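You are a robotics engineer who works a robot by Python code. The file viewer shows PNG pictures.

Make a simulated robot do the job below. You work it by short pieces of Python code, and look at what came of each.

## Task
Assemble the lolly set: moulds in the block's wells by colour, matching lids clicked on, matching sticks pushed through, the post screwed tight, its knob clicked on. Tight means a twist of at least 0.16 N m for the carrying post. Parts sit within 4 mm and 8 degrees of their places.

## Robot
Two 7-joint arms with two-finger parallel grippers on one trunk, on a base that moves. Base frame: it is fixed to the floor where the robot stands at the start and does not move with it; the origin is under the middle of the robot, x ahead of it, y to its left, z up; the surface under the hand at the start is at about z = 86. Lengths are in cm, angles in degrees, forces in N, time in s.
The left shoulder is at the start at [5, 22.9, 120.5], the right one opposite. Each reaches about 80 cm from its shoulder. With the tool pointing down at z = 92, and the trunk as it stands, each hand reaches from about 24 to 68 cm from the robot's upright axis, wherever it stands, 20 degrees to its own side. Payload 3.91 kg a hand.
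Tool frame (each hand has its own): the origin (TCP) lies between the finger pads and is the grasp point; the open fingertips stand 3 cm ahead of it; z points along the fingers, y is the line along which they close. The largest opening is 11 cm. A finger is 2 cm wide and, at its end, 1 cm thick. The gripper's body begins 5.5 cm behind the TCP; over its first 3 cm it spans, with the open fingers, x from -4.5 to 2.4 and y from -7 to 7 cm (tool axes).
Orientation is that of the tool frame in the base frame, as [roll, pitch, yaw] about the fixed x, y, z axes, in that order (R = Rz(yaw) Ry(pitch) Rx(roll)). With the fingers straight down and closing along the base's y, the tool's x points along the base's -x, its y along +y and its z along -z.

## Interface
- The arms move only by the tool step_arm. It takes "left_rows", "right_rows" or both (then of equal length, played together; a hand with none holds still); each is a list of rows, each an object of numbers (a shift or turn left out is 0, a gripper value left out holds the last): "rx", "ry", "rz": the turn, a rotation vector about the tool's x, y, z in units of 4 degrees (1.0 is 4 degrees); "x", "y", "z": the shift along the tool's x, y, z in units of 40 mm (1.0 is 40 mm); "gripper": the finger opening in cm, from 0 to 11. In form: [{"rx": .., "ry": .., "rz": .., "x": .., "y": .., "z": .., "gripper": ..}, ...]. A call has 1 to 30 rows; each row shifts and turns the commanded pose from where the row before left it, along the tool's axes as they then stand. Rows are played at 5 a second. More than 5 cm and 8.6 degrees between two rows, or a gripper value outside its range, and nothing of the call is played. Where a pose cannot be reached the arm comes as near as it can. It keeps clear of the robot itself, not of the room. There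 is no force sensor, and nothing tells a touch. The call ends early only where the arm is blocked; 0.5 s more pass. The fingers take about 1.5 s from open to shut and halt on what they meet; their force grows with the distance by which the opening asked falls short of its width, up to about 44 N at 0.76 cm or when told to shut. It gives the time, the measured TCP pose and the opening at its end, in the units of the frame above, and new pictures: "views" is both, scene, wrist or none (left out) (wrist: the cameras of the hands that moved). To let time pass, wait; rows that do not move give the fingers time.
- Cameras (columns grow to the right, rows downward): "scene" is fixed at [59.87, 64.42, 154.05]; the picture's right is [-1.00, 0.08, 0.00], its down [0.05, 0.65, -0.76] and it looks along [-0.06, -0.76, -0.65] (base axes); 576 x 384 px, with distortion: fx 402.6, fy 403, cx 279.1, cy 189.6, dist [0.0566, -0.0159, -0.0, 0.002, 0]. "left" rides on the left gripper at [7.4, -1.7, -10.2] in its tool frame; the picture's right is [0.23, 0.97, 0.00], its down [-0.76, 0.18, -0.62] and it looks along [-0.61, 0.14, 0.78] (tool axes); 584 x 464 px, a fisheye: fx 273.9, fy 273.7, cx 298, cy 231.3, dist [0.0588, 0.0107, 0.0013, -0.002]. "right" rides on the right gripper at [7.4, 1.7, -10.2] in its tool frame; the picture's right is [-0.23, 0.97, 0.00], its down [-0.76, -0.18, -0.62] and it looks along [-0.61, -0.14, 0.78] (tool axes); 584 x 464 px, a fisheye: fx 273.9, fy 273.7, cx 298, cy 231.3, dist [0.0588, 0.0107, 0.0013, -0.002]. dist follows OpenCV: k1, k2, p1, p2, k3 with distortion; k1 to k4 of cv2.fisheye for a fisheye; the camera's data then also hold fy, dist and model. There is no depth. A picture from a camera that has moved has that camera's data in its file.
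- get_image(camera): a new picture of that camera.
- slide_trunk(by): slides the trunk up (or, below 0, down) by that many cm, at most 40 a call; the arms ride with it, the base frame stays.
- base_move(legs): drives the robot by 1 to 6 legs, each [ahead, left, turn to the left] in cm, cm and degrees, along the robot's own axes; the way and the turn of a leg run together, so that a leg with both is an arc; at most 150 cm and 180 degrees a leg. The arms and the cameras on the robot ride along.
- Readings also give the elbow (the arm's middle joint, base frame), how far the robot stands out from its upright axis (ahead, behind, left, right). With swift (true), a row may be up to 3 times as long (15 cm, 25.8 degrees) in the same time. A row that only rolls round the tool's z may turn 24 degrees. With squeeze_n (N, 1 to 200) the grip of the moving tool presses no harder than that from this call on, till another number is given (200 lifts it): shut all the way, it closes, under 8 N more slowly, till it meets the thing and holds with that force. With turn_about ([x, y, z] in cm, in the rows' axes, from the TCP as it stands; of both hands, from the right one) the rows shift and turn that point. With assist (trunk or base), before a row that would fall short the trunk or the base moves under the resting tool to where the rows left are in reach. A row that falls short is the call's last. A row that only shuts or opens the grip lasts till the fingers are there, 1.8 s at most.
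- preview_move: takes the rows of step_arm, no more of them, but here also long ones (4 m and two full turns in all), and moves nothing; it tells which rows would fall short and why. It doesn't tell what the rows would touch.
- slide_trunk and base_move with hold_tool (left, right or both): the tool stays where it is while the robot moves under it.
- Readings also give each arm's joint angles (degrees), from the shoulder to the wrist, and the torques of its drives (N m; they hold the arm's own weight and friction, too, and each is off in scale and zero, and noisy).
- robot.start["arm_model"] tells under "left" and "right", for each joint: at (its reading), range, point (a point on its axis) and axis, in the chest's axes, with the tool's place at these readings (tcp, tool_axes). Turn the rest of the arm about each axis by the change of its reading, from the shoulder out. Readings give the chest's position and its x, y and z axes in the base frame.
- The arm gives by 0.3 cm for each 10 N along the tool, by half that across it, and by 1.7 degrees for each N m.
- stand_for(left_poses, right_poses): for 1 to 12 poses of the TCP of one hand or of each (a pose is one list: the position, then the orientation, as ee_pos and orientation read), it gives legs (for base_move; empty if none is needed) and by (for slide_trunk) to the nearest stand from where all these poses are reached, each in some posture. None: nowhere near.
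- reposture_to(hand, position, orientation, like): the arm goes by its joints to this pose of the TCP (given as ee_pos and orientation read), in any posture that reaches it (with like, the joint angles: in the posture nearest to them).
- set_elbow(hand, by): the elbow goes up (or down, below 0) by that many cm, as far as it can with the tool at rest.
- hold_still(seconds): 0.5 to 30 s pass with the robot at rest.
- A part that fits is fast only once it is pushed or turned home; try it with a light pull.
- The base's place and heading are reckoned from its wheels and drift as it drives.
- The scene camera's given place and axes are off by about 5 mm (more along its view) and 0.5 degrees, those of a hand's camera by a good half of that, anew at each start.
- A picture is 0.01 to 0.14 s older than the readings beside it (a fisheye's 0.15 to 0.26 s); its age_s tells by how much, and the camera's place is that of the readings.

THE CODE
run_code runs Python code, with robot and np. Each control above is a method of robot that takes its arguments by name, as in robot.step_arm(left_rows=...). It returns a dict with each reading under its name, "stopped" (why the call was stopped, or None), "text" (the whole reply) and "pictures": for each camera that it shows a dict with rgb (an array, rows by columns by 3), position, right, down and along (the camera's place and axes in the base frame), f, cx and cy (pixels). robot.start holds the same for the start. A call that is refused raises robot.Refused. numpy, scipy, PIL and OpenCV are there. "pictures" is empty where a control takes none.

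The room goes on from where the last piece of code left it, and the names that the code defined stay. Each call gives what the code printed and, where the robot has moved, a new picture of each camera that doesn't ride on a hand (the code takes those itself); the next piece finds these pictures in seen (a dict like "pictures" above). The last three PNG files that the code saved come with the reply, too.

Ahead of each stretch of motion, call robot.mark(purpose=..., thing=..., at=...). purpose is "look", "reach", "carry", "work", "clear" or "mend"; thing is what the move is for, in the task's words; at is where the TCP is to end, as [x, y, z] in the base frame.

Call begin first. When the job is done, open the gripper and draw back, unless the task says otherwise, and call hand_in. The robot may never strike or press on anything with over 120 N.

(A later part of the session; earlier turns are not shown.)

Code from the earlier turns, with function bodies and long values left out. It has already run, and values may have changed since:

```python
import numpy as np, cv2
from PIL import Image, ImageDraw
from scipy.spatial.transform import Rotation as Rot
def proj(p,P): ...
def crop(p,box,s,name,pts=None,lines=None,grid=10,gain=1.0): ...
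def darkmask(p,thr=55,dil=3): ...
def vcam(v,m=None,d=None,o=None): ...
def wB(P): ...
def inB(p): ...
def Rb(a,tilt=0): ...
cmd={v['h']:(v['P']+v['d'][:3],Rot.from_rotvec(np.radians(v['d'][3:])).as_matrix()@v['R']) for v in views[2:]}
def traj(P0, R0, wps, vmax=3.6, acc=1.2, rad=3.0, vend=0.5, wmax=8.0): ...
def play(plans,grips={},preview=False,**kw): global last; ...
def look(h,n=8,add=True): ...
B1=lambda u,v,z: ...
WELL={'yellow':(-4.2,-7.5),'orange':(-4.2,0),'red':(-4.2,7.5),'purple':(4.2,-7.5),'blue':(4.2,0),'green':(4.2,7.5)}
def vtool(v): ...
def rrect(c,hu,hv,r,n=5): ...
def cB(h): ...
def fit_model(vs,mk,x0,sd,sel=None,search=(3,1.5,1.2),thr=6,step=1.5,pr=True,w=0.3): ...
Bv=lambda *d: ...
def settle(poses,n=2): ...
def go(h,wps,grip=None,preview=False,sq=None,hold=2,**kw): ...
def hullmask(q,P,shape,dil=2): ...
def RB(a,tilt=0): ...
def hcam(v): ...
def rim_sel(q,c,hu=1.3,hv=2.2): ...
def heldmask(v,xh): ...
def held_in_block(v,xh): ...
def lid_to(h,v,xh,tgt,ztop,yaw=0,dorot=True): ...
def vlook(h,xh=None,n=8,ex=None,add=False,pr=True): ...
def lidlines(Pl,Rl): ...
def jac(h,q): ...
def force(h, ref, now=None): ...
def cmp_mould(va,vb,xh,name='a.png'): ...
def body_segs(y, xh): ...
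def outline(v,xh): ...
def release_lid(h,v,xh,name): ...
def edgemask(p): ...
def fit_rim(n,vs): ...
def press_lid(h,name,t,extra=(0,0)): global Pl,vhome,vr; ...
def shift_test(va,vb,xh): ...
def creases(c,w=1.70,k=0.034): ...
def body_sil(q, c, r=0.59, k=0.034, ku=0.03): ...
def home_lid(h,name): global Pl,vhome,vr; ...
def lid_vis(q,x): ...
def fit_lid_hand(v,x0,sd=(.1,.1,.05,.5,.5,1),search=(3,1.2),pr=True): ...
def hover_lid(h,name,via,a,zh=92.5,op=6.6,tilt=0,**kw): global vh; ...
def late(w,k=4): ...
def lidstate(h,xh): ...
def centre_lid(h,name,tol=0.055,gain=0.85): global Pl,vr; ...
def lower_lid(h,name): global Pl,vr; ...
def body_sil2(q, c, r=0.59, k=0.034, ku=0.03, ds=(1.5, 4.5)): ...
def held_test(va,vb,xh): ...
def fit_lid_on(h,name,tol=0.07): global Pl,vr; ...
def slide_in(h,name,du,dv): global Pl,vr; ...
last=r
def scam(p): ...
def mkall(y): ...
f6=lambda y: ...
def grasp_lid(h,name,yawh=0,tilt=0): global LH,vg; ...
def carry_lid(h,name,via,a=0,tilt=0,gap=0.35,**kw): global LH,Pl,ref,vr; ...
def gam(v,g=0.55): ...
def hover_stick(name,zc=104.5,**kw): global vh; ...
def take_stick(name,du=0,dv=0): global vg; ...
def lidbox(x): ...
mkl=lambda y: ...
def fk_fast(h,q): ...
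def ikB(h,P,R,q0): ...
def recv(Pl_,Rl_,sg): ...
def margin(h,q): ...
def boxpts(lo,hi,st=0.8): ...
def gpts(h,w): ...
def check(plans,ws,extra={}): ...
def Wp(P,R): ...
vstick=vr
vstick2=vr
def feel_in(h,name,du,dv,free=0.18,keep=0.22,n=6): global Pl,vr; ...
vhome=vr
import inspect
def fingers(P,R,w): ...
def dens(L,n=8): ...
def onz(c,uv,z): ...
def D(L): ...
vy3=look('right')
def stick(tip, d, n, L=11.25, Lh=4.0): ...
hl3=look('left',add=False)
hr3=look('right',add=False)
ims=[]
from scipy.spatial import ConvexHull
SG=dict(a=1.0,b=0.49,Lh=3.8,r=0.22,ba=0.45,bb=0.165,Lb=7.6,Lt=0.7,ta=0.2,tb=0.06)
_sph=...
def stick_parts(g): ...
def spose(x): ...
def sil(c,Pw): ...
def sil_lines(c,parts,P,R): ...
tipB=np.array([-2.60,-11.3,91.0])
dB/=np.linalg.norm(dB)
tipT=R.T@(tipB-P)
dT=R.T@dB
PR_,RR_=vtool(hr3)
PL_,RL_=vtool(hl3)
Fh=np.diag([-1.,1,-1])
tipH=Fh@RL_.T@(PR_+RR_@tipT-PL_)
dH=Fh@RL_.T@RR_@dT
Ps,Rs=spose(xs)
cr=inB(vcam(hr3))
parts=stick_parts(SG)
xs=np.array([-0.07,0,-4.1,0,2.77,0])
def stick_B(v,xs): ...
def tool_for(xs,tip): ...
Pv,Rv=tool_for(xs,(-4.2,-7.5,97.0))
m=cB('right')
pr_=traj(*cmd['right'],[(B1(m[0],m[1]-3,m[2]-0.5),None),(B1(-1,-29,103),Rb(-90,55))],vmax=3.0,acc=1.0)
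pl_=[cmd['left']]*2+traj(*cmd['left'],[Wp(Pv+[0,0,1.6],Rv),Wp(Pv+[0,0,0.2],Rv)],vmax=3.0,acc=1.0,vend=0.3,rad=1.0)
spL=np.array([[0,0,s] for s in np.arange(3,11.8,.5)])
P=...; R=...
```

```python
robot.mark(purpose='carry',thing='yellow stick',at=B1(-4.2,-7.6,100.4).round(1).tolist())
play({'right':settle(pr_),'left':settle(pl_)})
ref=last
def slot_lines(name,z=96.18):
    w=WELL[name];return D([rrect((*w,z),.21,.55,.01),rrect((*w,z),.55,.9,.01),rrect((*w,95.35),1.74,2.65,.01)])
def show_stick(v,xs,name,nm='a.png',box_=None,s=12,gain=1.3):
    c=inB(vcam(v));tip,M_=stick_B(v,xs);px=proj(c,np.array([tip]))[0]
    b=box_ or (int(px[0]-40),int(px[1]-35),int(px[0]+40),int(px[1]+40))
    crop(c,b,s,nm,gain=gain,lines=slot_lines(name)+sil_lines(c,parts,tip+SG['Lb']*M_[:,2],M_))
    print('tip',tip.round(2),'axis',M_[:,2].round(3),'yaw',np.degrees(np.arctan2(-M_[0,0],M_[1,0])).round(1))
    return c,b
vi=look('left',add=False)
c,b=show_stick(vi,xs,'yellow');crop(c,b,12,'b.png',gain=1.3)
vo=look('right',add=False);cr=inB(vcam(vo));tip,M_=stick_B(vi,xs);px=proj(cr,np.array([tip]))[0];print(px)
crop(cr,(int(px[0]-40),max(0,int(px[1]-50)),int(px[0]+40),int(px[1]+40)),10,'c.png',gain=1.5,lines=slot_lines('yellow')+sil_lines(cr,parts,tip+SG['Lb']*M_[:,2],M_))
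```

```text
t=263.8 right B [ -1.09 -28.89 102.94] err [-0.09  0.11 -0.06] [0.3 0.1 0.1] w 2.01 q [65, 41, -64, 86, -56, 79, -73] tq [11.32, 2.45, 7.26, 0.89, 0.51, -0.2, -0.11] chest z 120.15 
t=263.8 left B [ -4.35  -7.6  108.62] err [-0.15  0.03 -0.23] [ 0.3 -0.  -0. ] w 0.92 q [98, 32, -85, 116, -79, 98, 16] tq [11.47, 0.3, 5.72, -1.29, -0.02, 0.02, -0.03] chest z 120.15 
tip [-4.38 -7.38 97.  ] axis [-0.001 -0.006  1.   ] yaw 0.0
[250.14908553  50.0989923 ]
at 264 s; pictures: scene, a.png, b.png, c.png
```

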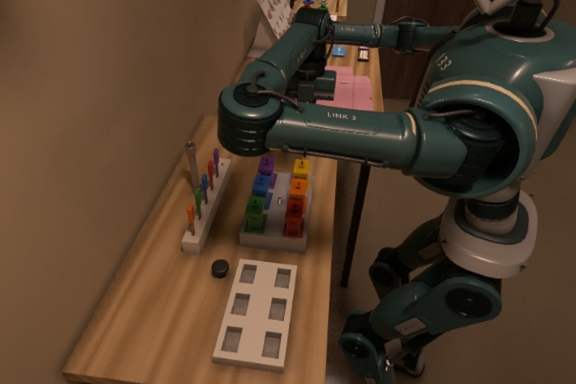

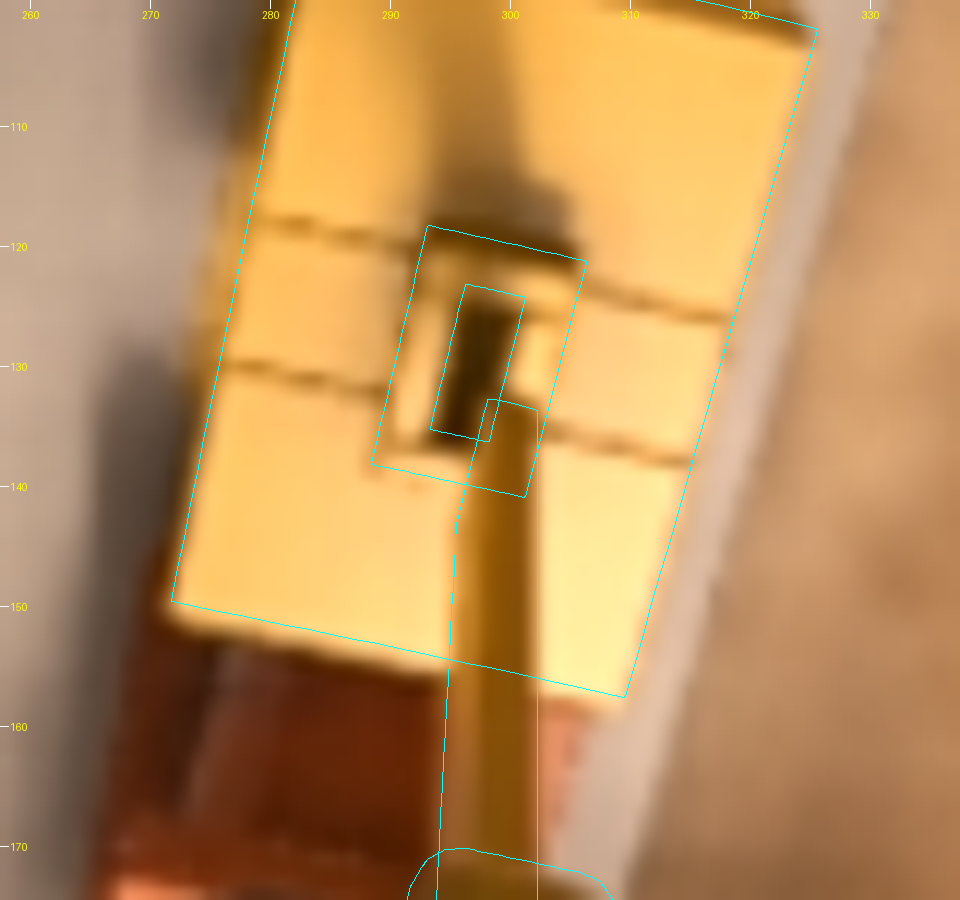

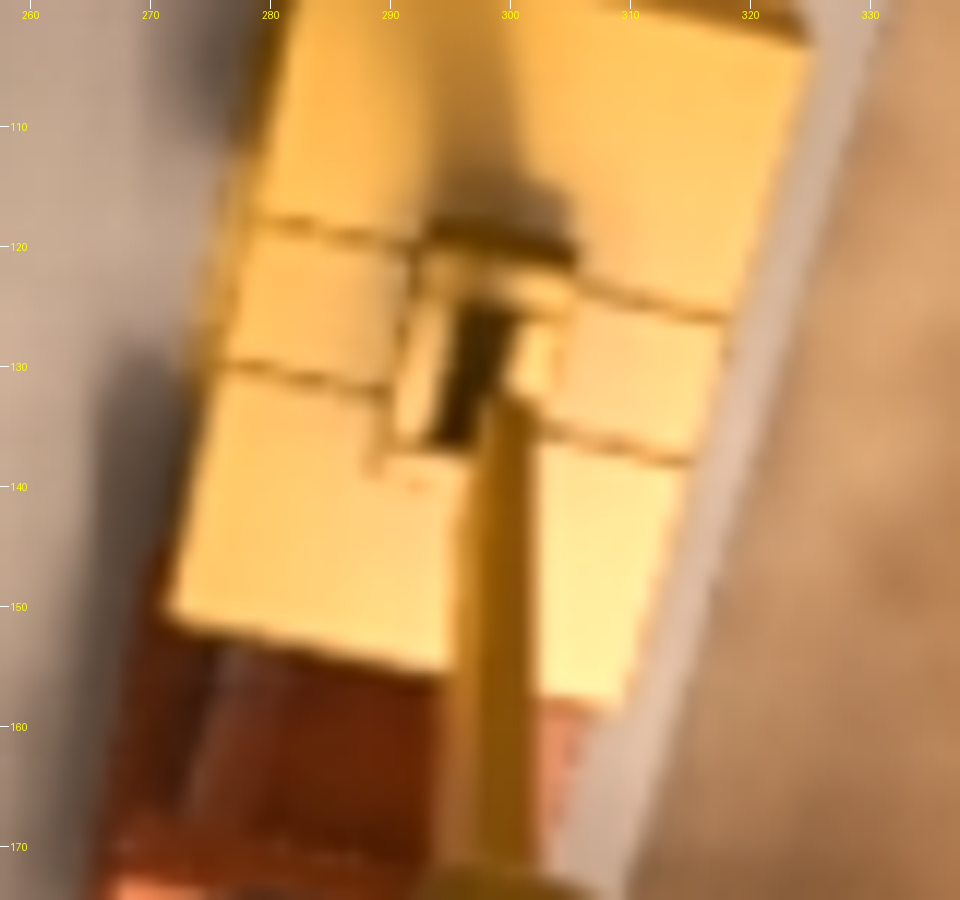

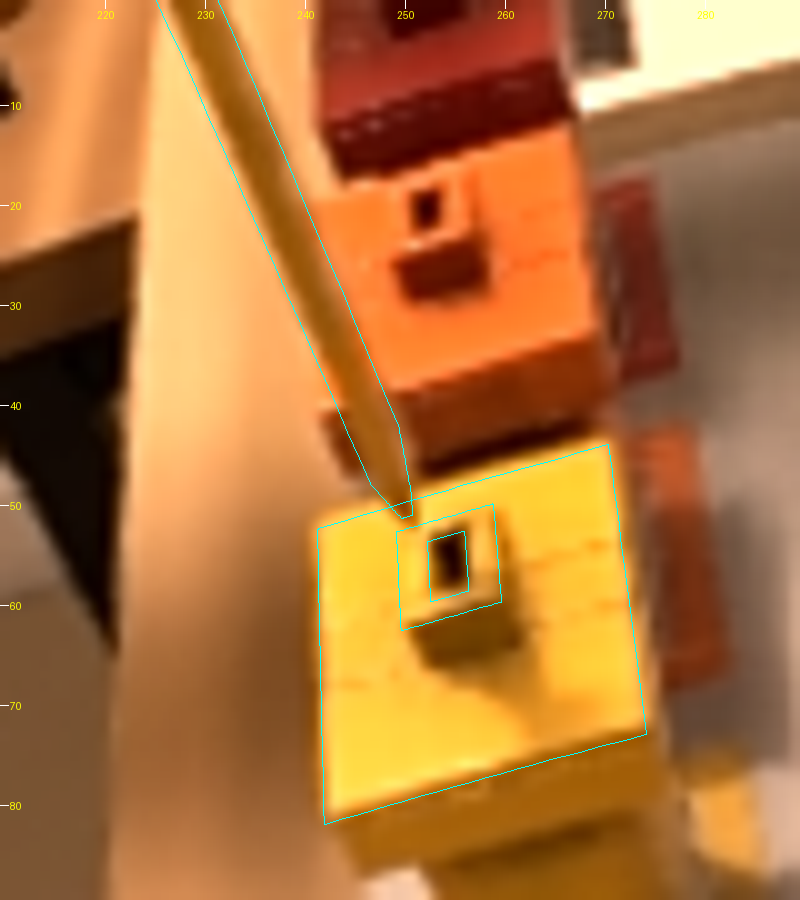

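```python
def rsegs(u,v,z,a,b,k=0.85):
    return [[[u-a,v-b*k,z],[u-a,v+b*k,z]],[[u+a,v-b*k,z],[u+a,v+b*k,z]],[[u-a*k*.7,v-b,z],[u+a*k*.7,v-b,z]],[[u-a*k*.7,v+b,z],[u+a*k*.7,v+b,z]]]
def stick_mask(v,xs,dil=1):
    c=hcam(v);Ps,Rs=spose(xs);m=darkmask(v['p'])&False
    for Q in parts: m|=hullmask(c,Q@Rs.T+Ps,m.shape,dil)
    return m
def find_slot(v,xs,name):
    c=inB(vcam(v));w=WELL[name];m=stick_mask(v,xs,2)
    a=fit_model([(c,m)],lambda x:np.array(rsegs(x[0],x[1],95.35,1.74,2.65)),w,[.3,.3],search=(3,1.5,1.2),thr=4,step=1.0)
    b=fit_model([(c,m)],lambda x:np.array(rsegs(x[0],x[1],96.18,.2,.55)),a,[.1,.1],search=(1.5,1.2),thr=4,step=0.7)
    return a,b
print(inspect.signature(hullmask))
sa,sb=find_slot(vi,xs,'yellow')
```

```text
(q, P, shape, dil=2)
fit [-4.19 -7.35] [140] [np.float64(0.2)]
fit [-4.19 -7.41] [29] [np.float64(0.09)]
at 264 s; pictures: none, as the robot has not moved
```

```python
def tip_to(v,xs,tgt):
    tip,M_=stick_B(v,xs);Pc,Rc=v['cmd'];return Pc+Bv(*(np.array(tgt)-tip)),Rc
sl=(sa+sb)/2
go('left',[tip_to(vi,xs,(*sl,96.4))],vmax=0.5,acc=0.3,vend=0.15)
vi=look('left',add=False);sa,sb=find_slot(vi,xs,'yellow')
c,b=show_stick(vi,xs,'yellow');crop(c,b,12,'b.png',gain=1.3);print('F',force('left',ref))
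def side(v,xs,name,nm='c.png'):
    vo=look('right',add=False);cr=inB(vcam(vo));tip,M_=stick_B(v,xs);px=proj(cr,np.array([[*WELL[name],96.2]]))[0]
    crop(cr,(int(px[0]-40),max(0,int(px[1]-50)),int(px[0]+40),int(px[1]+40)),10,nm,gain=1.5,lines=sil_lines(cr,parts,tip+SG['Lb']*M_[:,2],M_))
side(vi,xs,'yellow')
```

```text
t=264.9 left B [ -4.23  -7.59 107.92] err [-0.22  0.04 -0.33] [ 0.3 -0.1  0.1] w 0.92 q [98, 32, -85, 116, -80, 98, 16] tq [12.13, 0.24, 5.84, -1.03, 0.02, 0.09, -0.02] chest z 120.15 
fit [-4.2  -7.26] [140] [np.float64(0.13)]
fit [-4.18 -7.32] [10] [np.float64(0.08)]
tip [-4.19 -7.29 96.33] axis [-0.001 -0.006  1.   ] yaw 0.0
F [ 0.4 -0.5 -1. ]
at 265 s; pictures: scene, a.png, b.png, c.png
```

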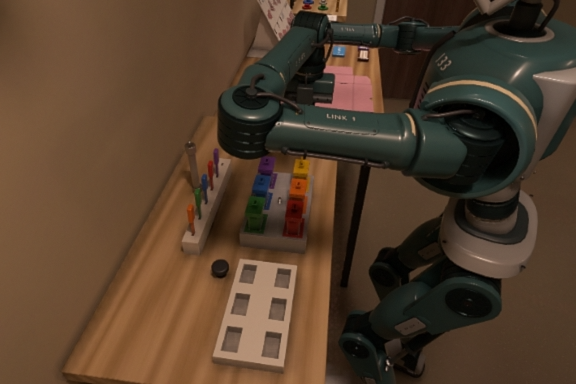

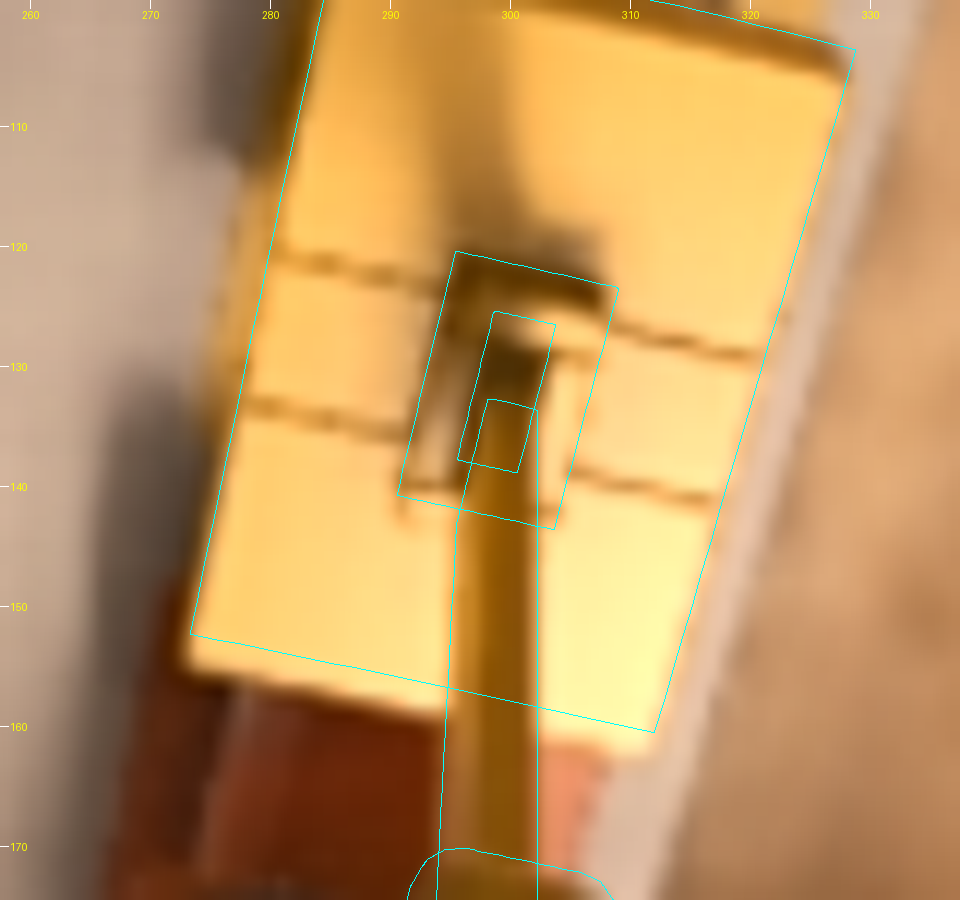

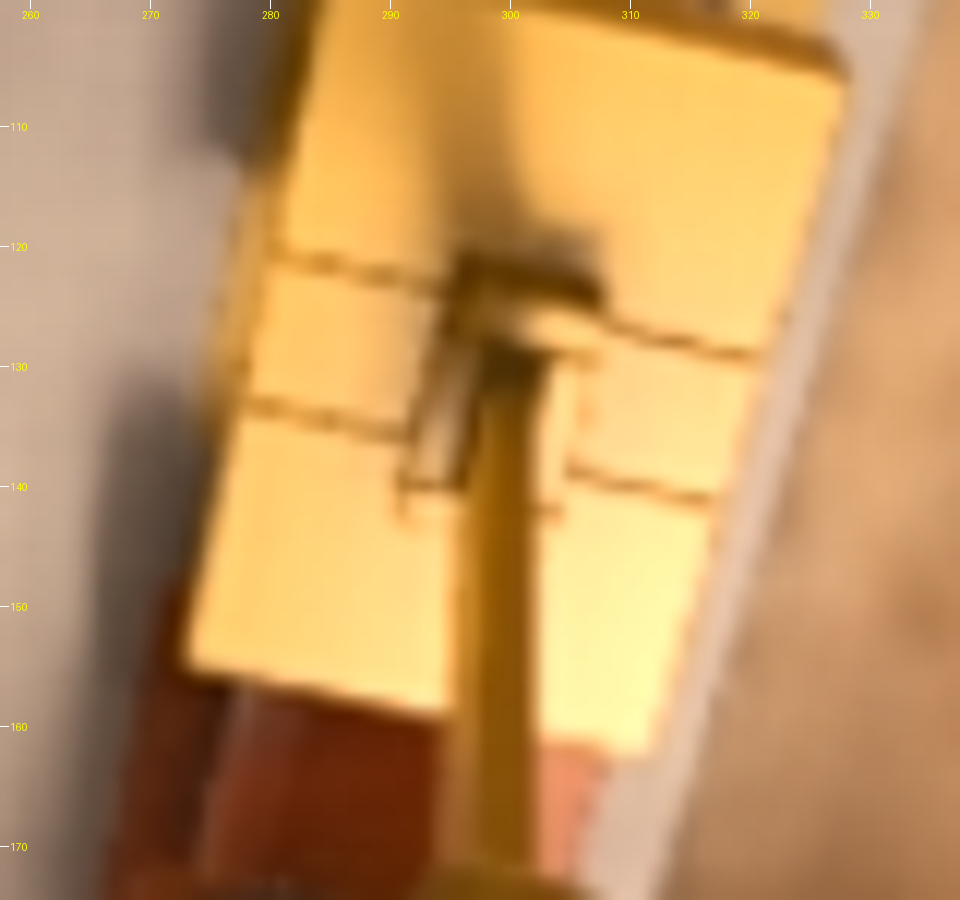

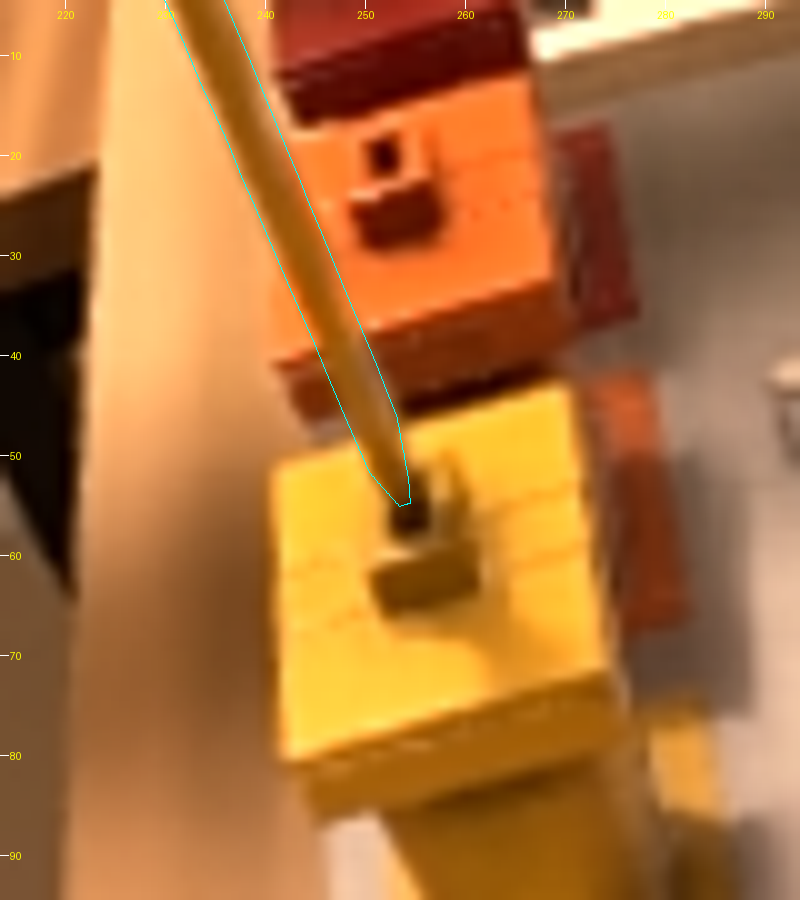

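```python
robot.mark(purpose='work',thing='yellow stick',at=B1(-4.2,-7.6,100.4).round(1).tolist())
def down(h,dz,du=0,dv=0,**kw):
    k=dict(vmax=0.8,acc=0.3,vend=0.3);k.update(kw)
    go(h,[(cmd[h][0]+Bv(du,dv,-dz),None)],**k);print('F',force(h,ref))
down('left',2.0)
vi=look('left',add=False);sa,sb=find_slot(vi,xs,'yellow')
c,b=show_stick(vi,xs,'yellow',box_=(260,105,340,215),s=8);crop(c,b,8,'b.png',gain=1.3)
side(vi,xs,'yellow')
```

```text
t=266.4 left B [ -4.12  -7.41 106.08] err [-0.11  0.21 -0.17] [ 0.1 -0.  -0. ] w 0.92 q [96, 32, -87, 117, -82, 96, 16] tq [12.29, 0.09, 5.87, -0.79, 0.09, 0.09, -0.04] chest z 120.15 
F [ 0.9 -0.6 -1.3]
fit [-4.16 -7.44] [136] [np.float64(0.17)]
fit [-4.16 -7.44] [0] []
tip [-4.11 -7.2  94.41] axis [-0.    -0.003  1.   ] yaw -0.0
at 266 s; pictures: scene, a.png, b.png, c.png
```

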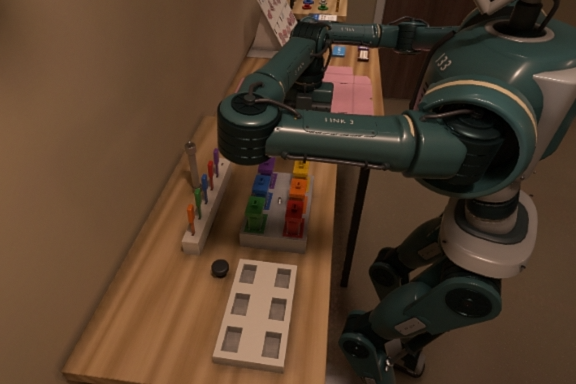

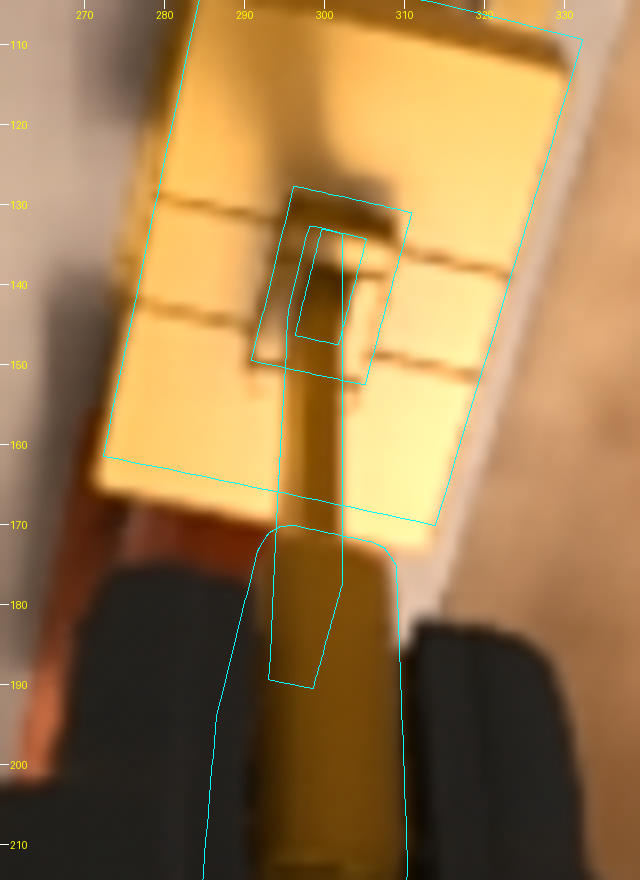

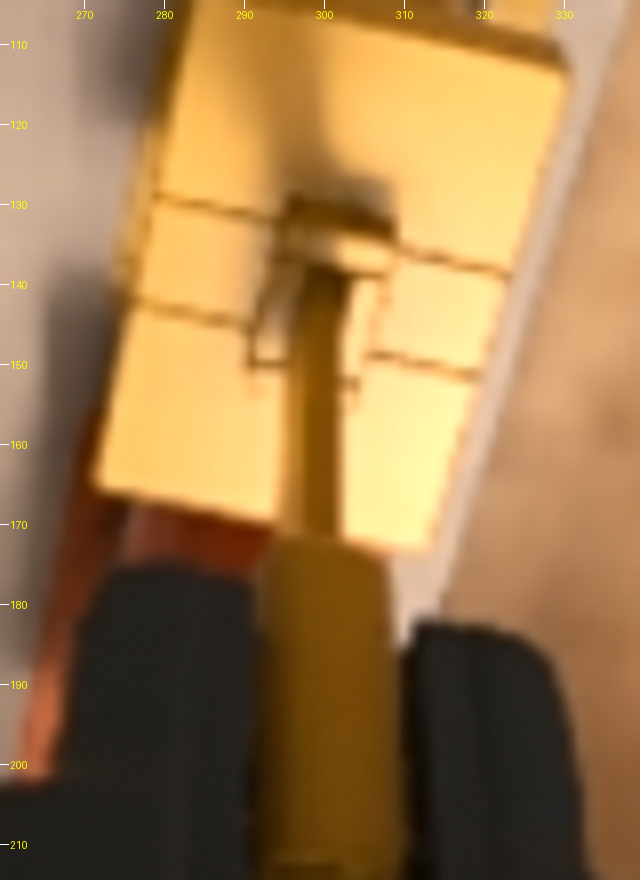

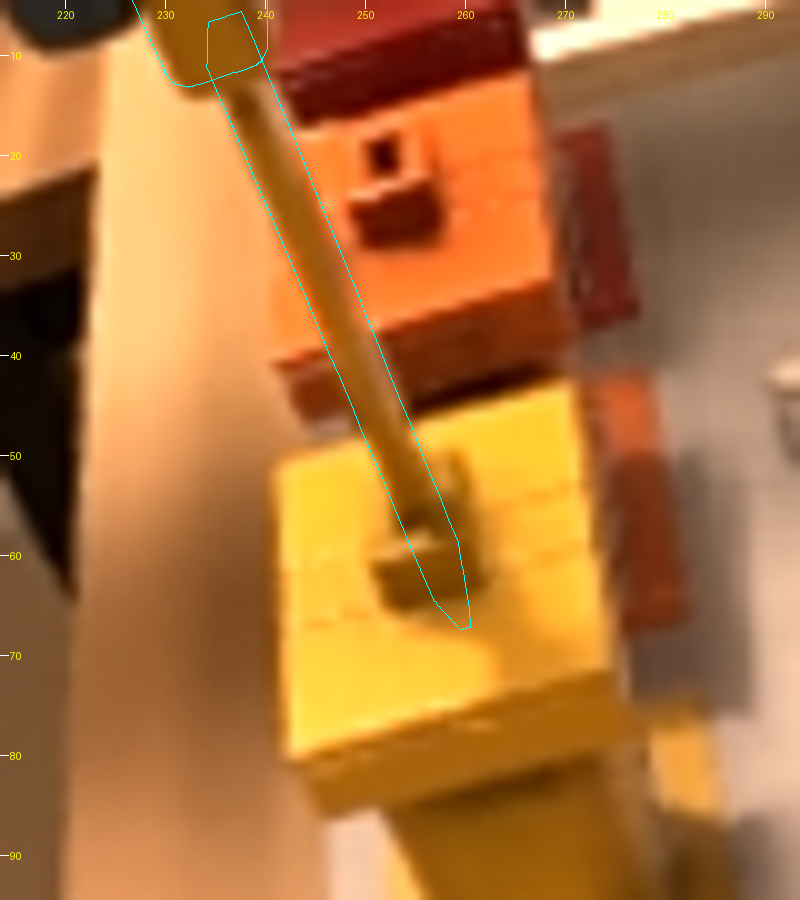

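```python
down('left',5.2,-0.07,-0.12,vmax=1.2,acc=0.4)
vi=look('left',add=False)
c,b=show_stick(vi,xs,'yellow',box_=(250,115,350,235),s=8);crop(c,b,8,'b.png',gain=1.5)
side(vi,xs,'yellow')
```

```text
t=268.5 left B [ -4.22  -7.58 100.63] err [-0.14  0.17 -0.42] [ 0.1 -0.  -0. ] w 0.92 q [90, 32, -91, 118, -90, 92, 16] tq [11.62, -0.28, 5.64, -0.35, -0.06, 0.02, -0.06] chest z 120.15 
F [ 1.1 -0.1 -0.2]
tip [-4.19 -7.36 89.06] axis [-0.    -0.003  1.   ] yaw -0.0
at 269 s; pictures: scene, a.png, b.png, c.png
```

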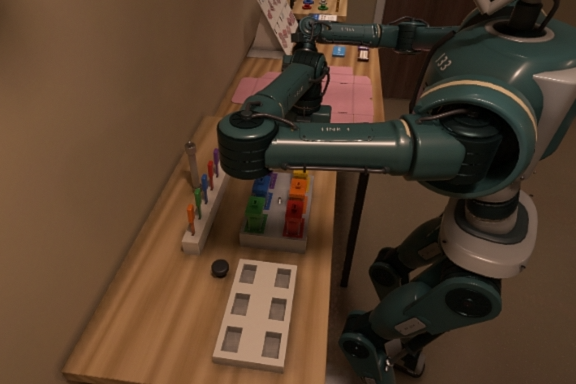

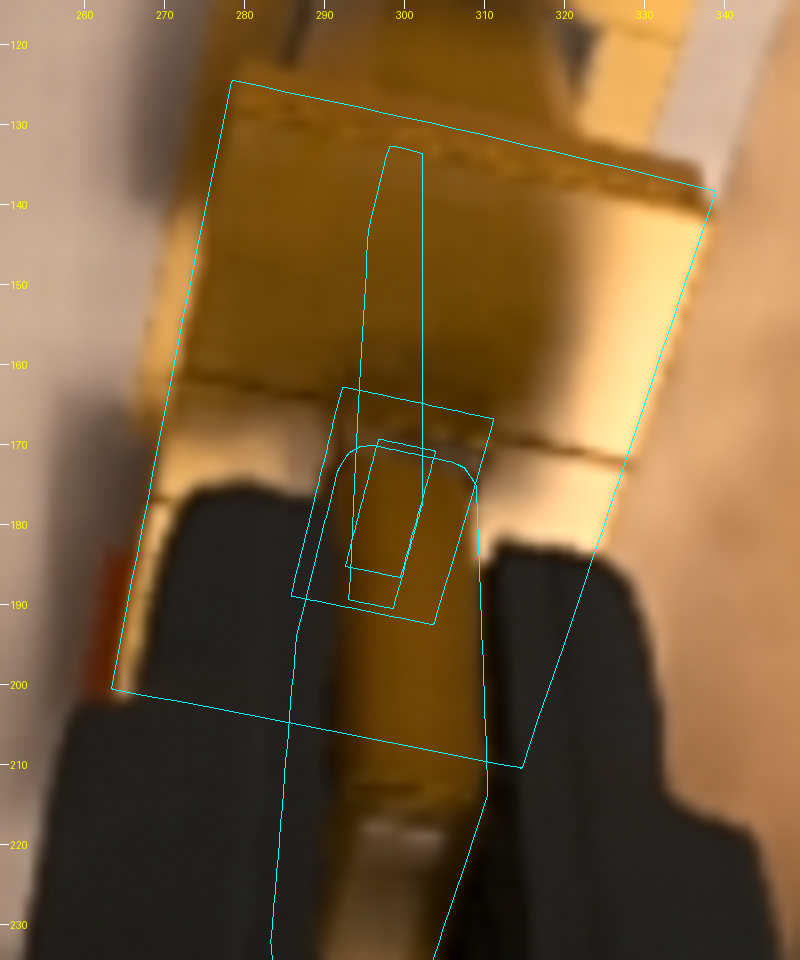

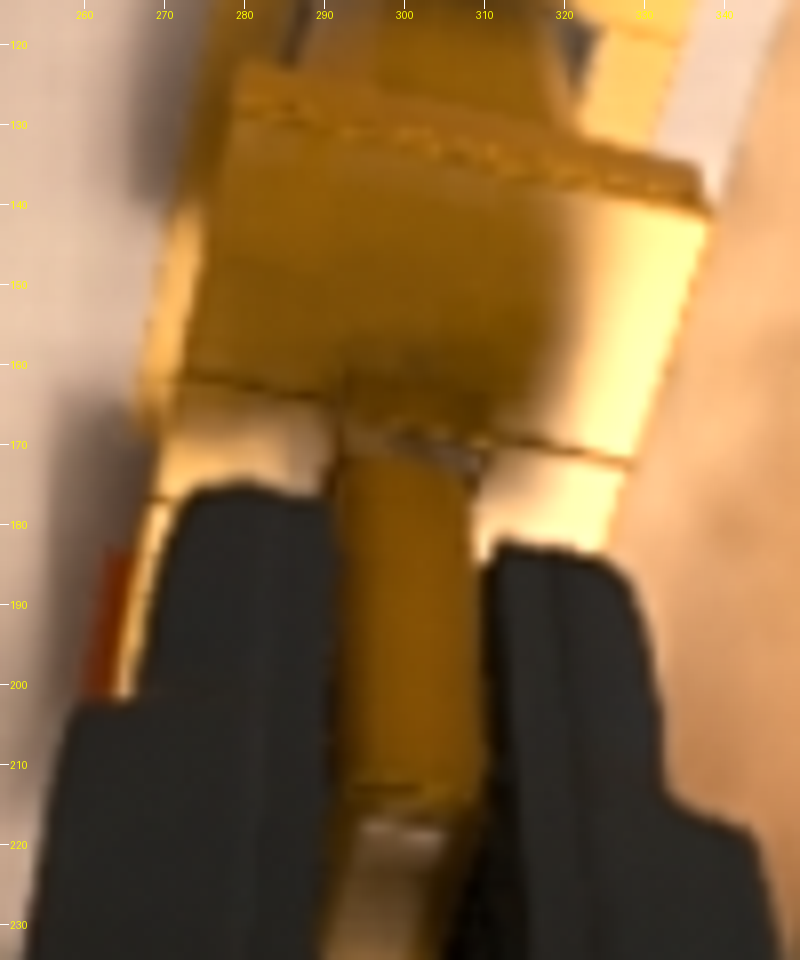

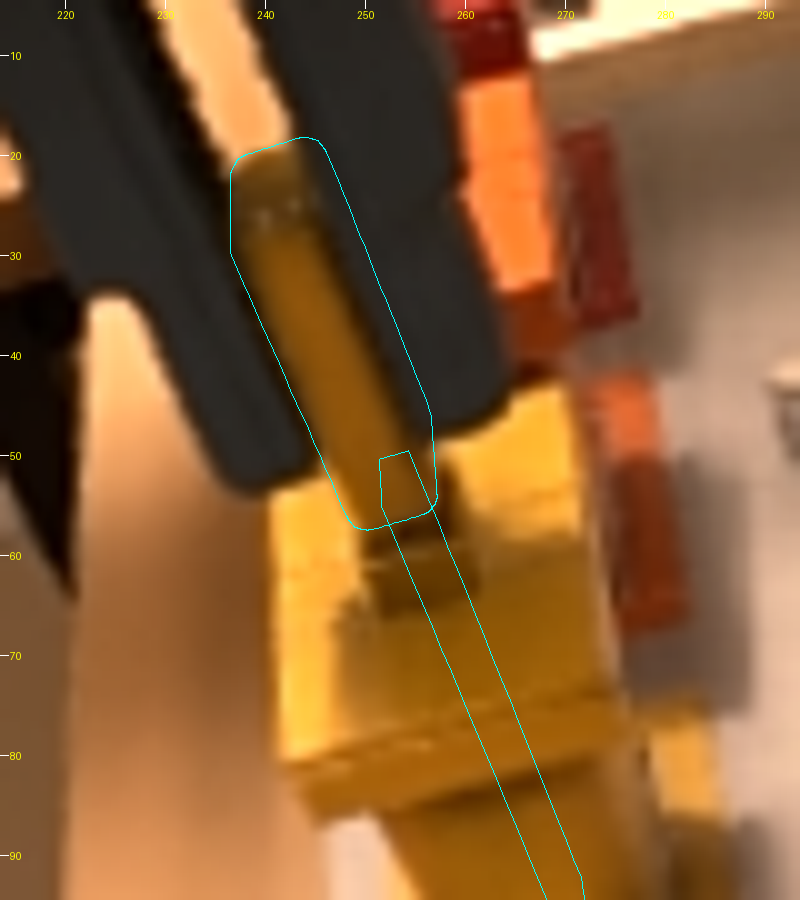

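```python
ref=last
down('left',1.0,vmax=0.4,acc=0.3,vend=0.2)
vi=look('left',add=False)
c,b=show_stick(vi,xs,'yellow',box_=(250,115,350,235),s=8,gain=1.8)
vo=look('right',add=False);crop(inB(vcam(vo)),(220,10,290,100),12,'b.png',gain=2.0)
```

```text
t=269.8 left B [ -4.13  -7.58 100.41] err [-0.05  0.17  0.36] [ 0.4 -0.  -0. ] w 0.92 q [90, 32, -91, 117, -90, 92, 16] tq [8.33, -0.89, 2.54, -0.95, -0.68, -0.78, 0.0] chest z 120.31 
F [-1.7  4.  13.5]
tip [-4.15 -7.39 88.82] axis [ 0.    -0.009  1.   ] yaw -0.0
at 270 s; pictures: scene, a.png, b.png
```

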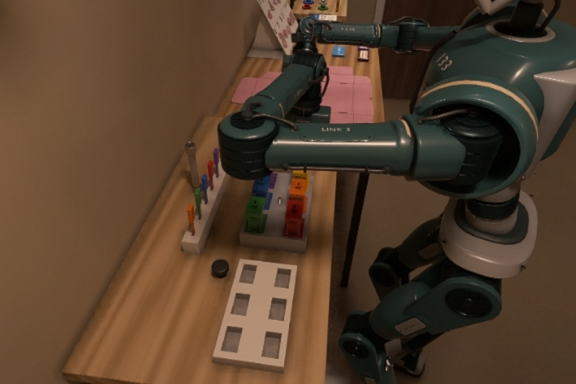

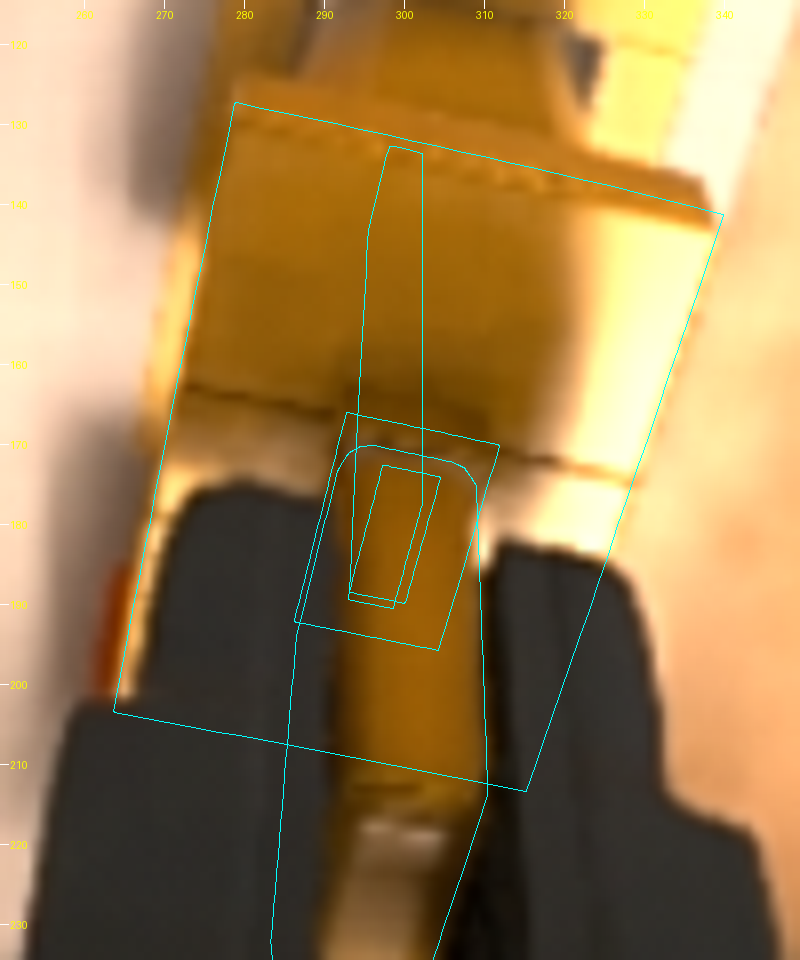

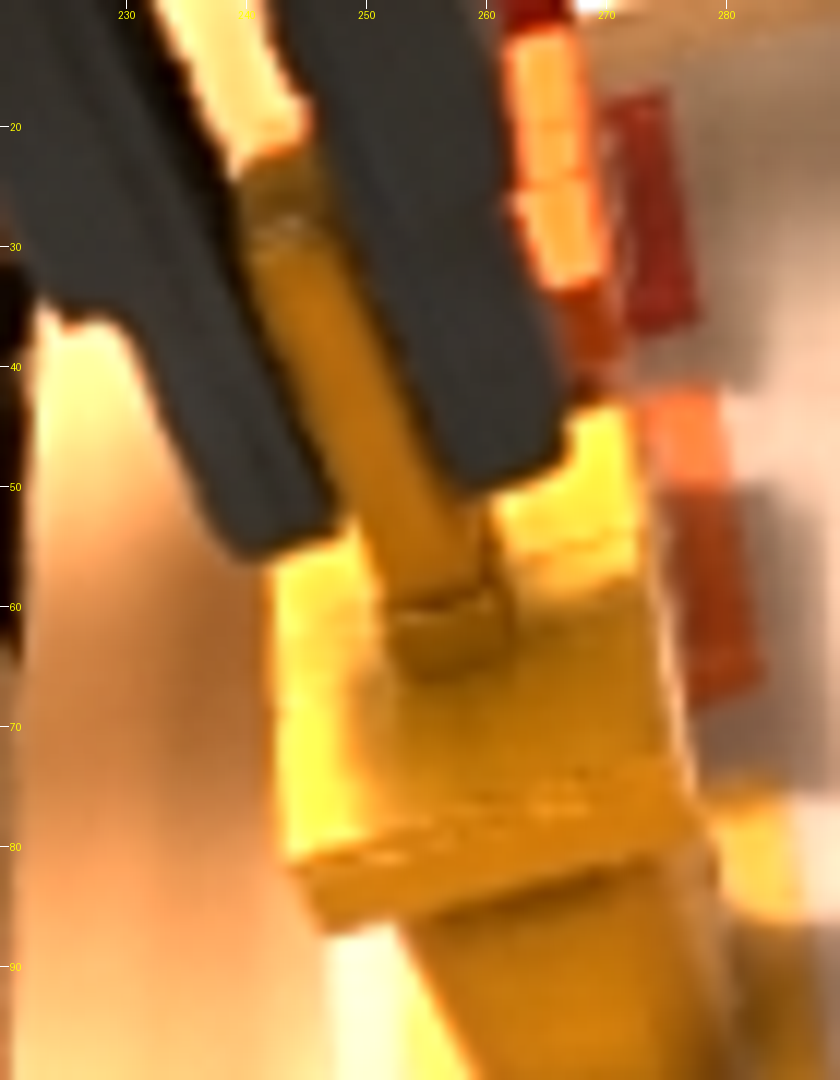

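```python
vo0=vo
down('left',-1.6,vmax=0.6,acc=0.3,vend=0.2)
vi=look('left',add=False)
c,b=show_stick(vi,xs,'yellow',box_=(250,115,350,235),s=8,gain=1.8)
vo=look('right',add=False);crop(inB(vcam(vo)),(220,10,290,100),12,'b.png',gain=2.0)
```

```text
t=271.3 left B [ -4.31  -7.64 101.41] err [-0.23  0.11 -0.24] [ 0.2 -0.  -0. ] w 0.92 q [91, 32, -90, 118, -89, 93, 16] tq [11.93, 0.26, 5.78, -0.2, -0.01, 0.01, -0.03] chest z 120.23 
F [ 0.2 -0.3 -0.8]
tip [-4.22 -7.5  89.88] axis [ 0.    -0.005  1.   ] yaw -0.0
at 271 s; pictures: scene, a.png, b.png
```

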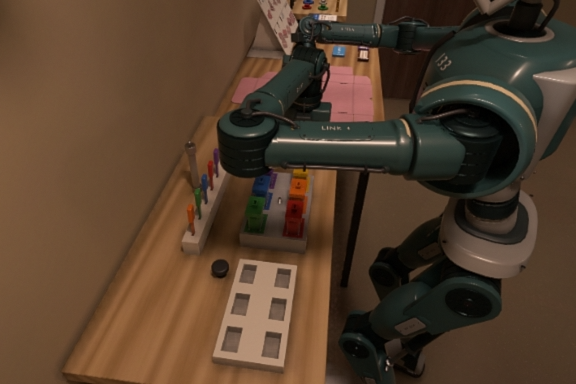

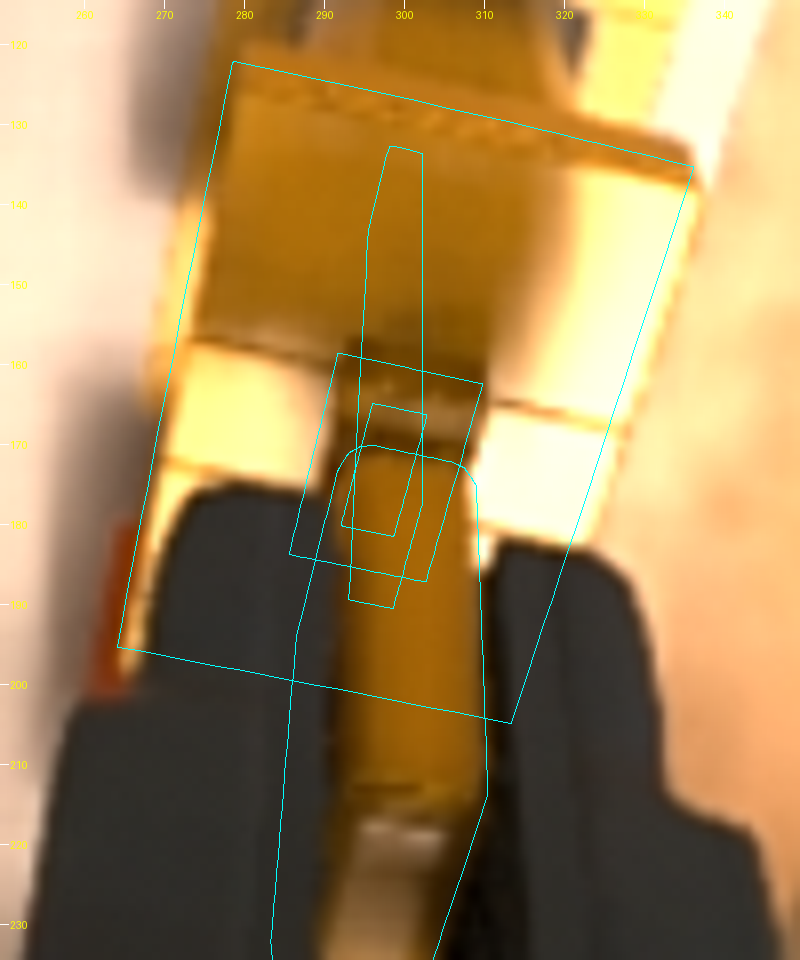

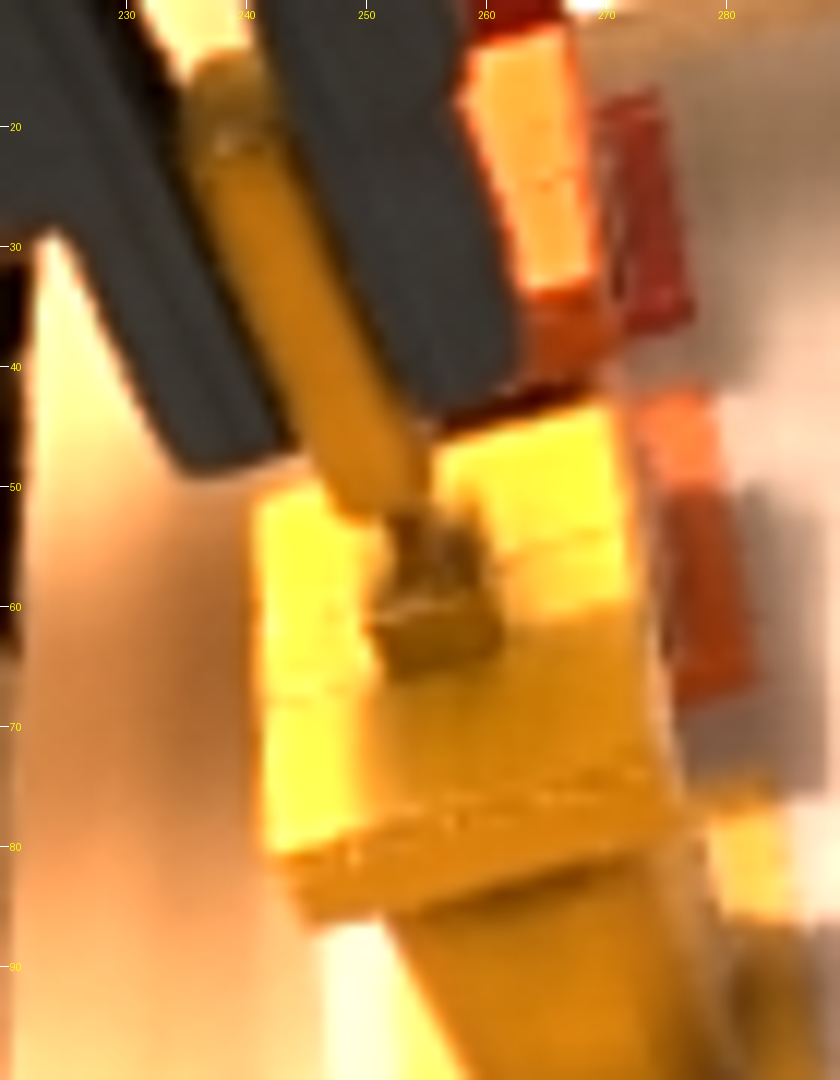

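```python
ref=last
down('left',2.2,vmax=0.5,acc=0.3,vend=0.15)
vi=look('left',add=False)
c,b=show_stick(vi,xs,'yellow',box_=(250,115,350,235),s=8,gain=1.8)
vo=look('right',add=False);crop(inB(vcam(vo)),(220,10,290,100),12,'b.png',gain=2.0)
```

```text
t=273.0 left B [ -4.25  -7.73 100.24] err [-0.17  0.02  0.79] [ 0.  -0.3  0.2] w 0.92 q [89, 32, -91, 118, -91, 92, 16] tq [1.88, -1.19, -2.36, -0.31, -0.45, -0.78, 0.02] chest z 120.15 
F [-0.3  3.4 31.2]
tip [-4.19 -7.49 88.76] axis [-0.005 -0.001  1.   ] yaw 0.1
at 273 s; pictures: scene, a.png, b.png
```

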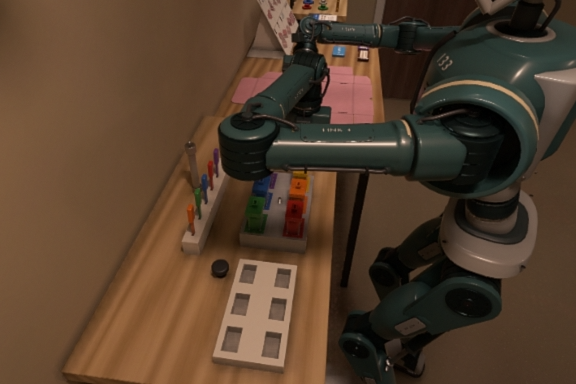

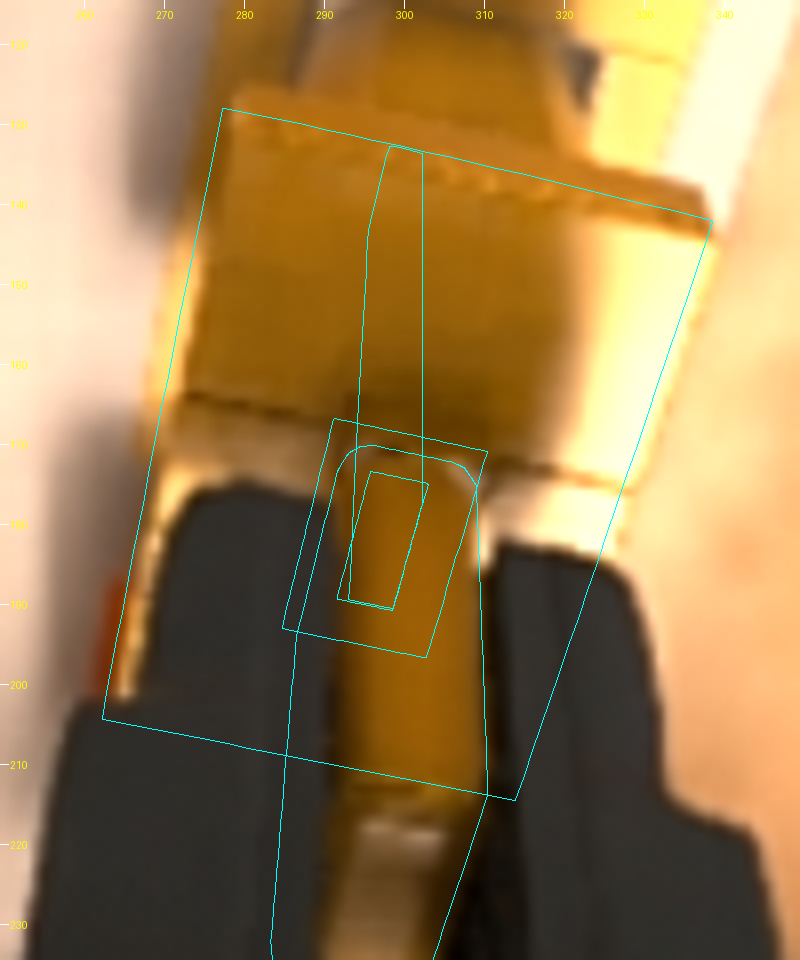

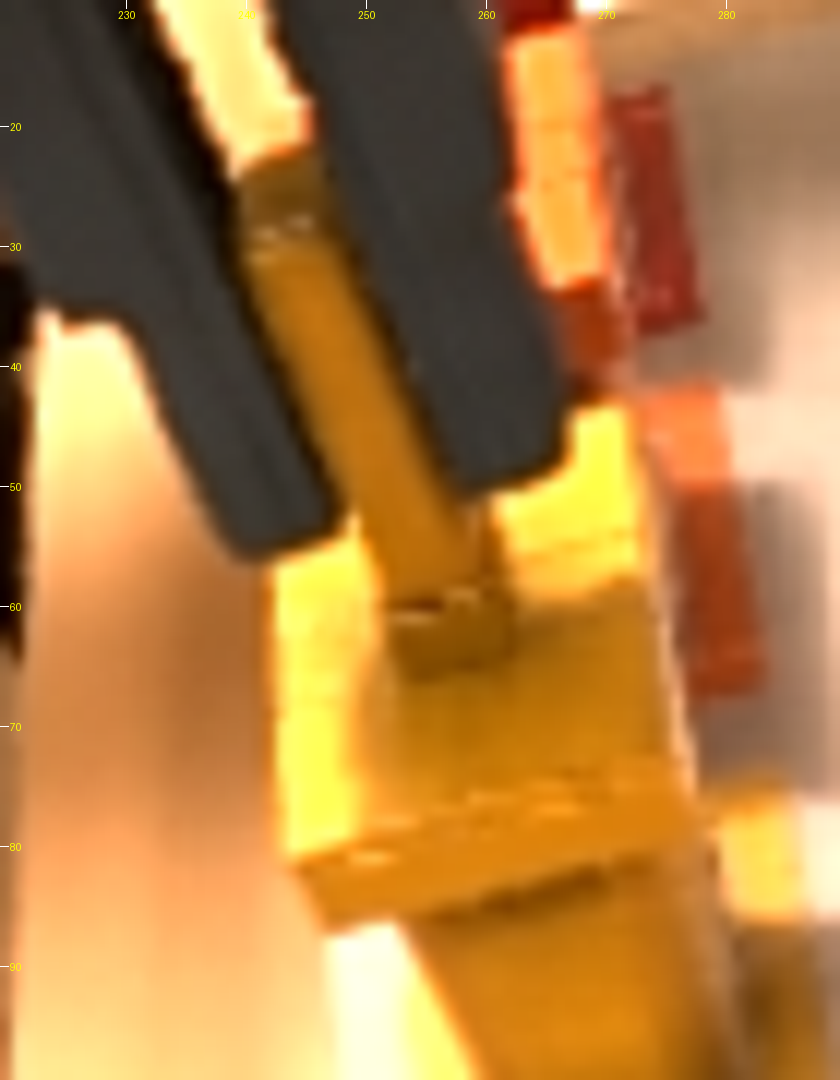

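```python
down('left',-1.85,vmax=0.7,acc=0.3,vend=0.2)
vi=look('left',add=False)
c,b=show_stick(vi,xs,'yellow',box_=(250,115,350,235),s=8,gain=1.8)
vo=look('right',add=False);crop(inB(vcam(vo)),(220,10,290,100),12,'b.png',gain=2.0)
```

```text
t=274.5 left B [ -4.25  -7.58 100.99] err [-0.17  0.16 -0.31] [0.2 0.  0.1] w 0.92 q [90, 32, -90, 118, -89, 93, 16] tq [12.12, 0.27, 5.87, -0.38, 0.09, 0.08, -0.07] chest z 120.19 
F [ 0.  -0.4 -0.6]
tip [-4.18 -7.28 89.56] axis [-0.001 -0.005  1.   ] yaw 0.1
at 275 s; pictures: scene, a.png, b.png
```

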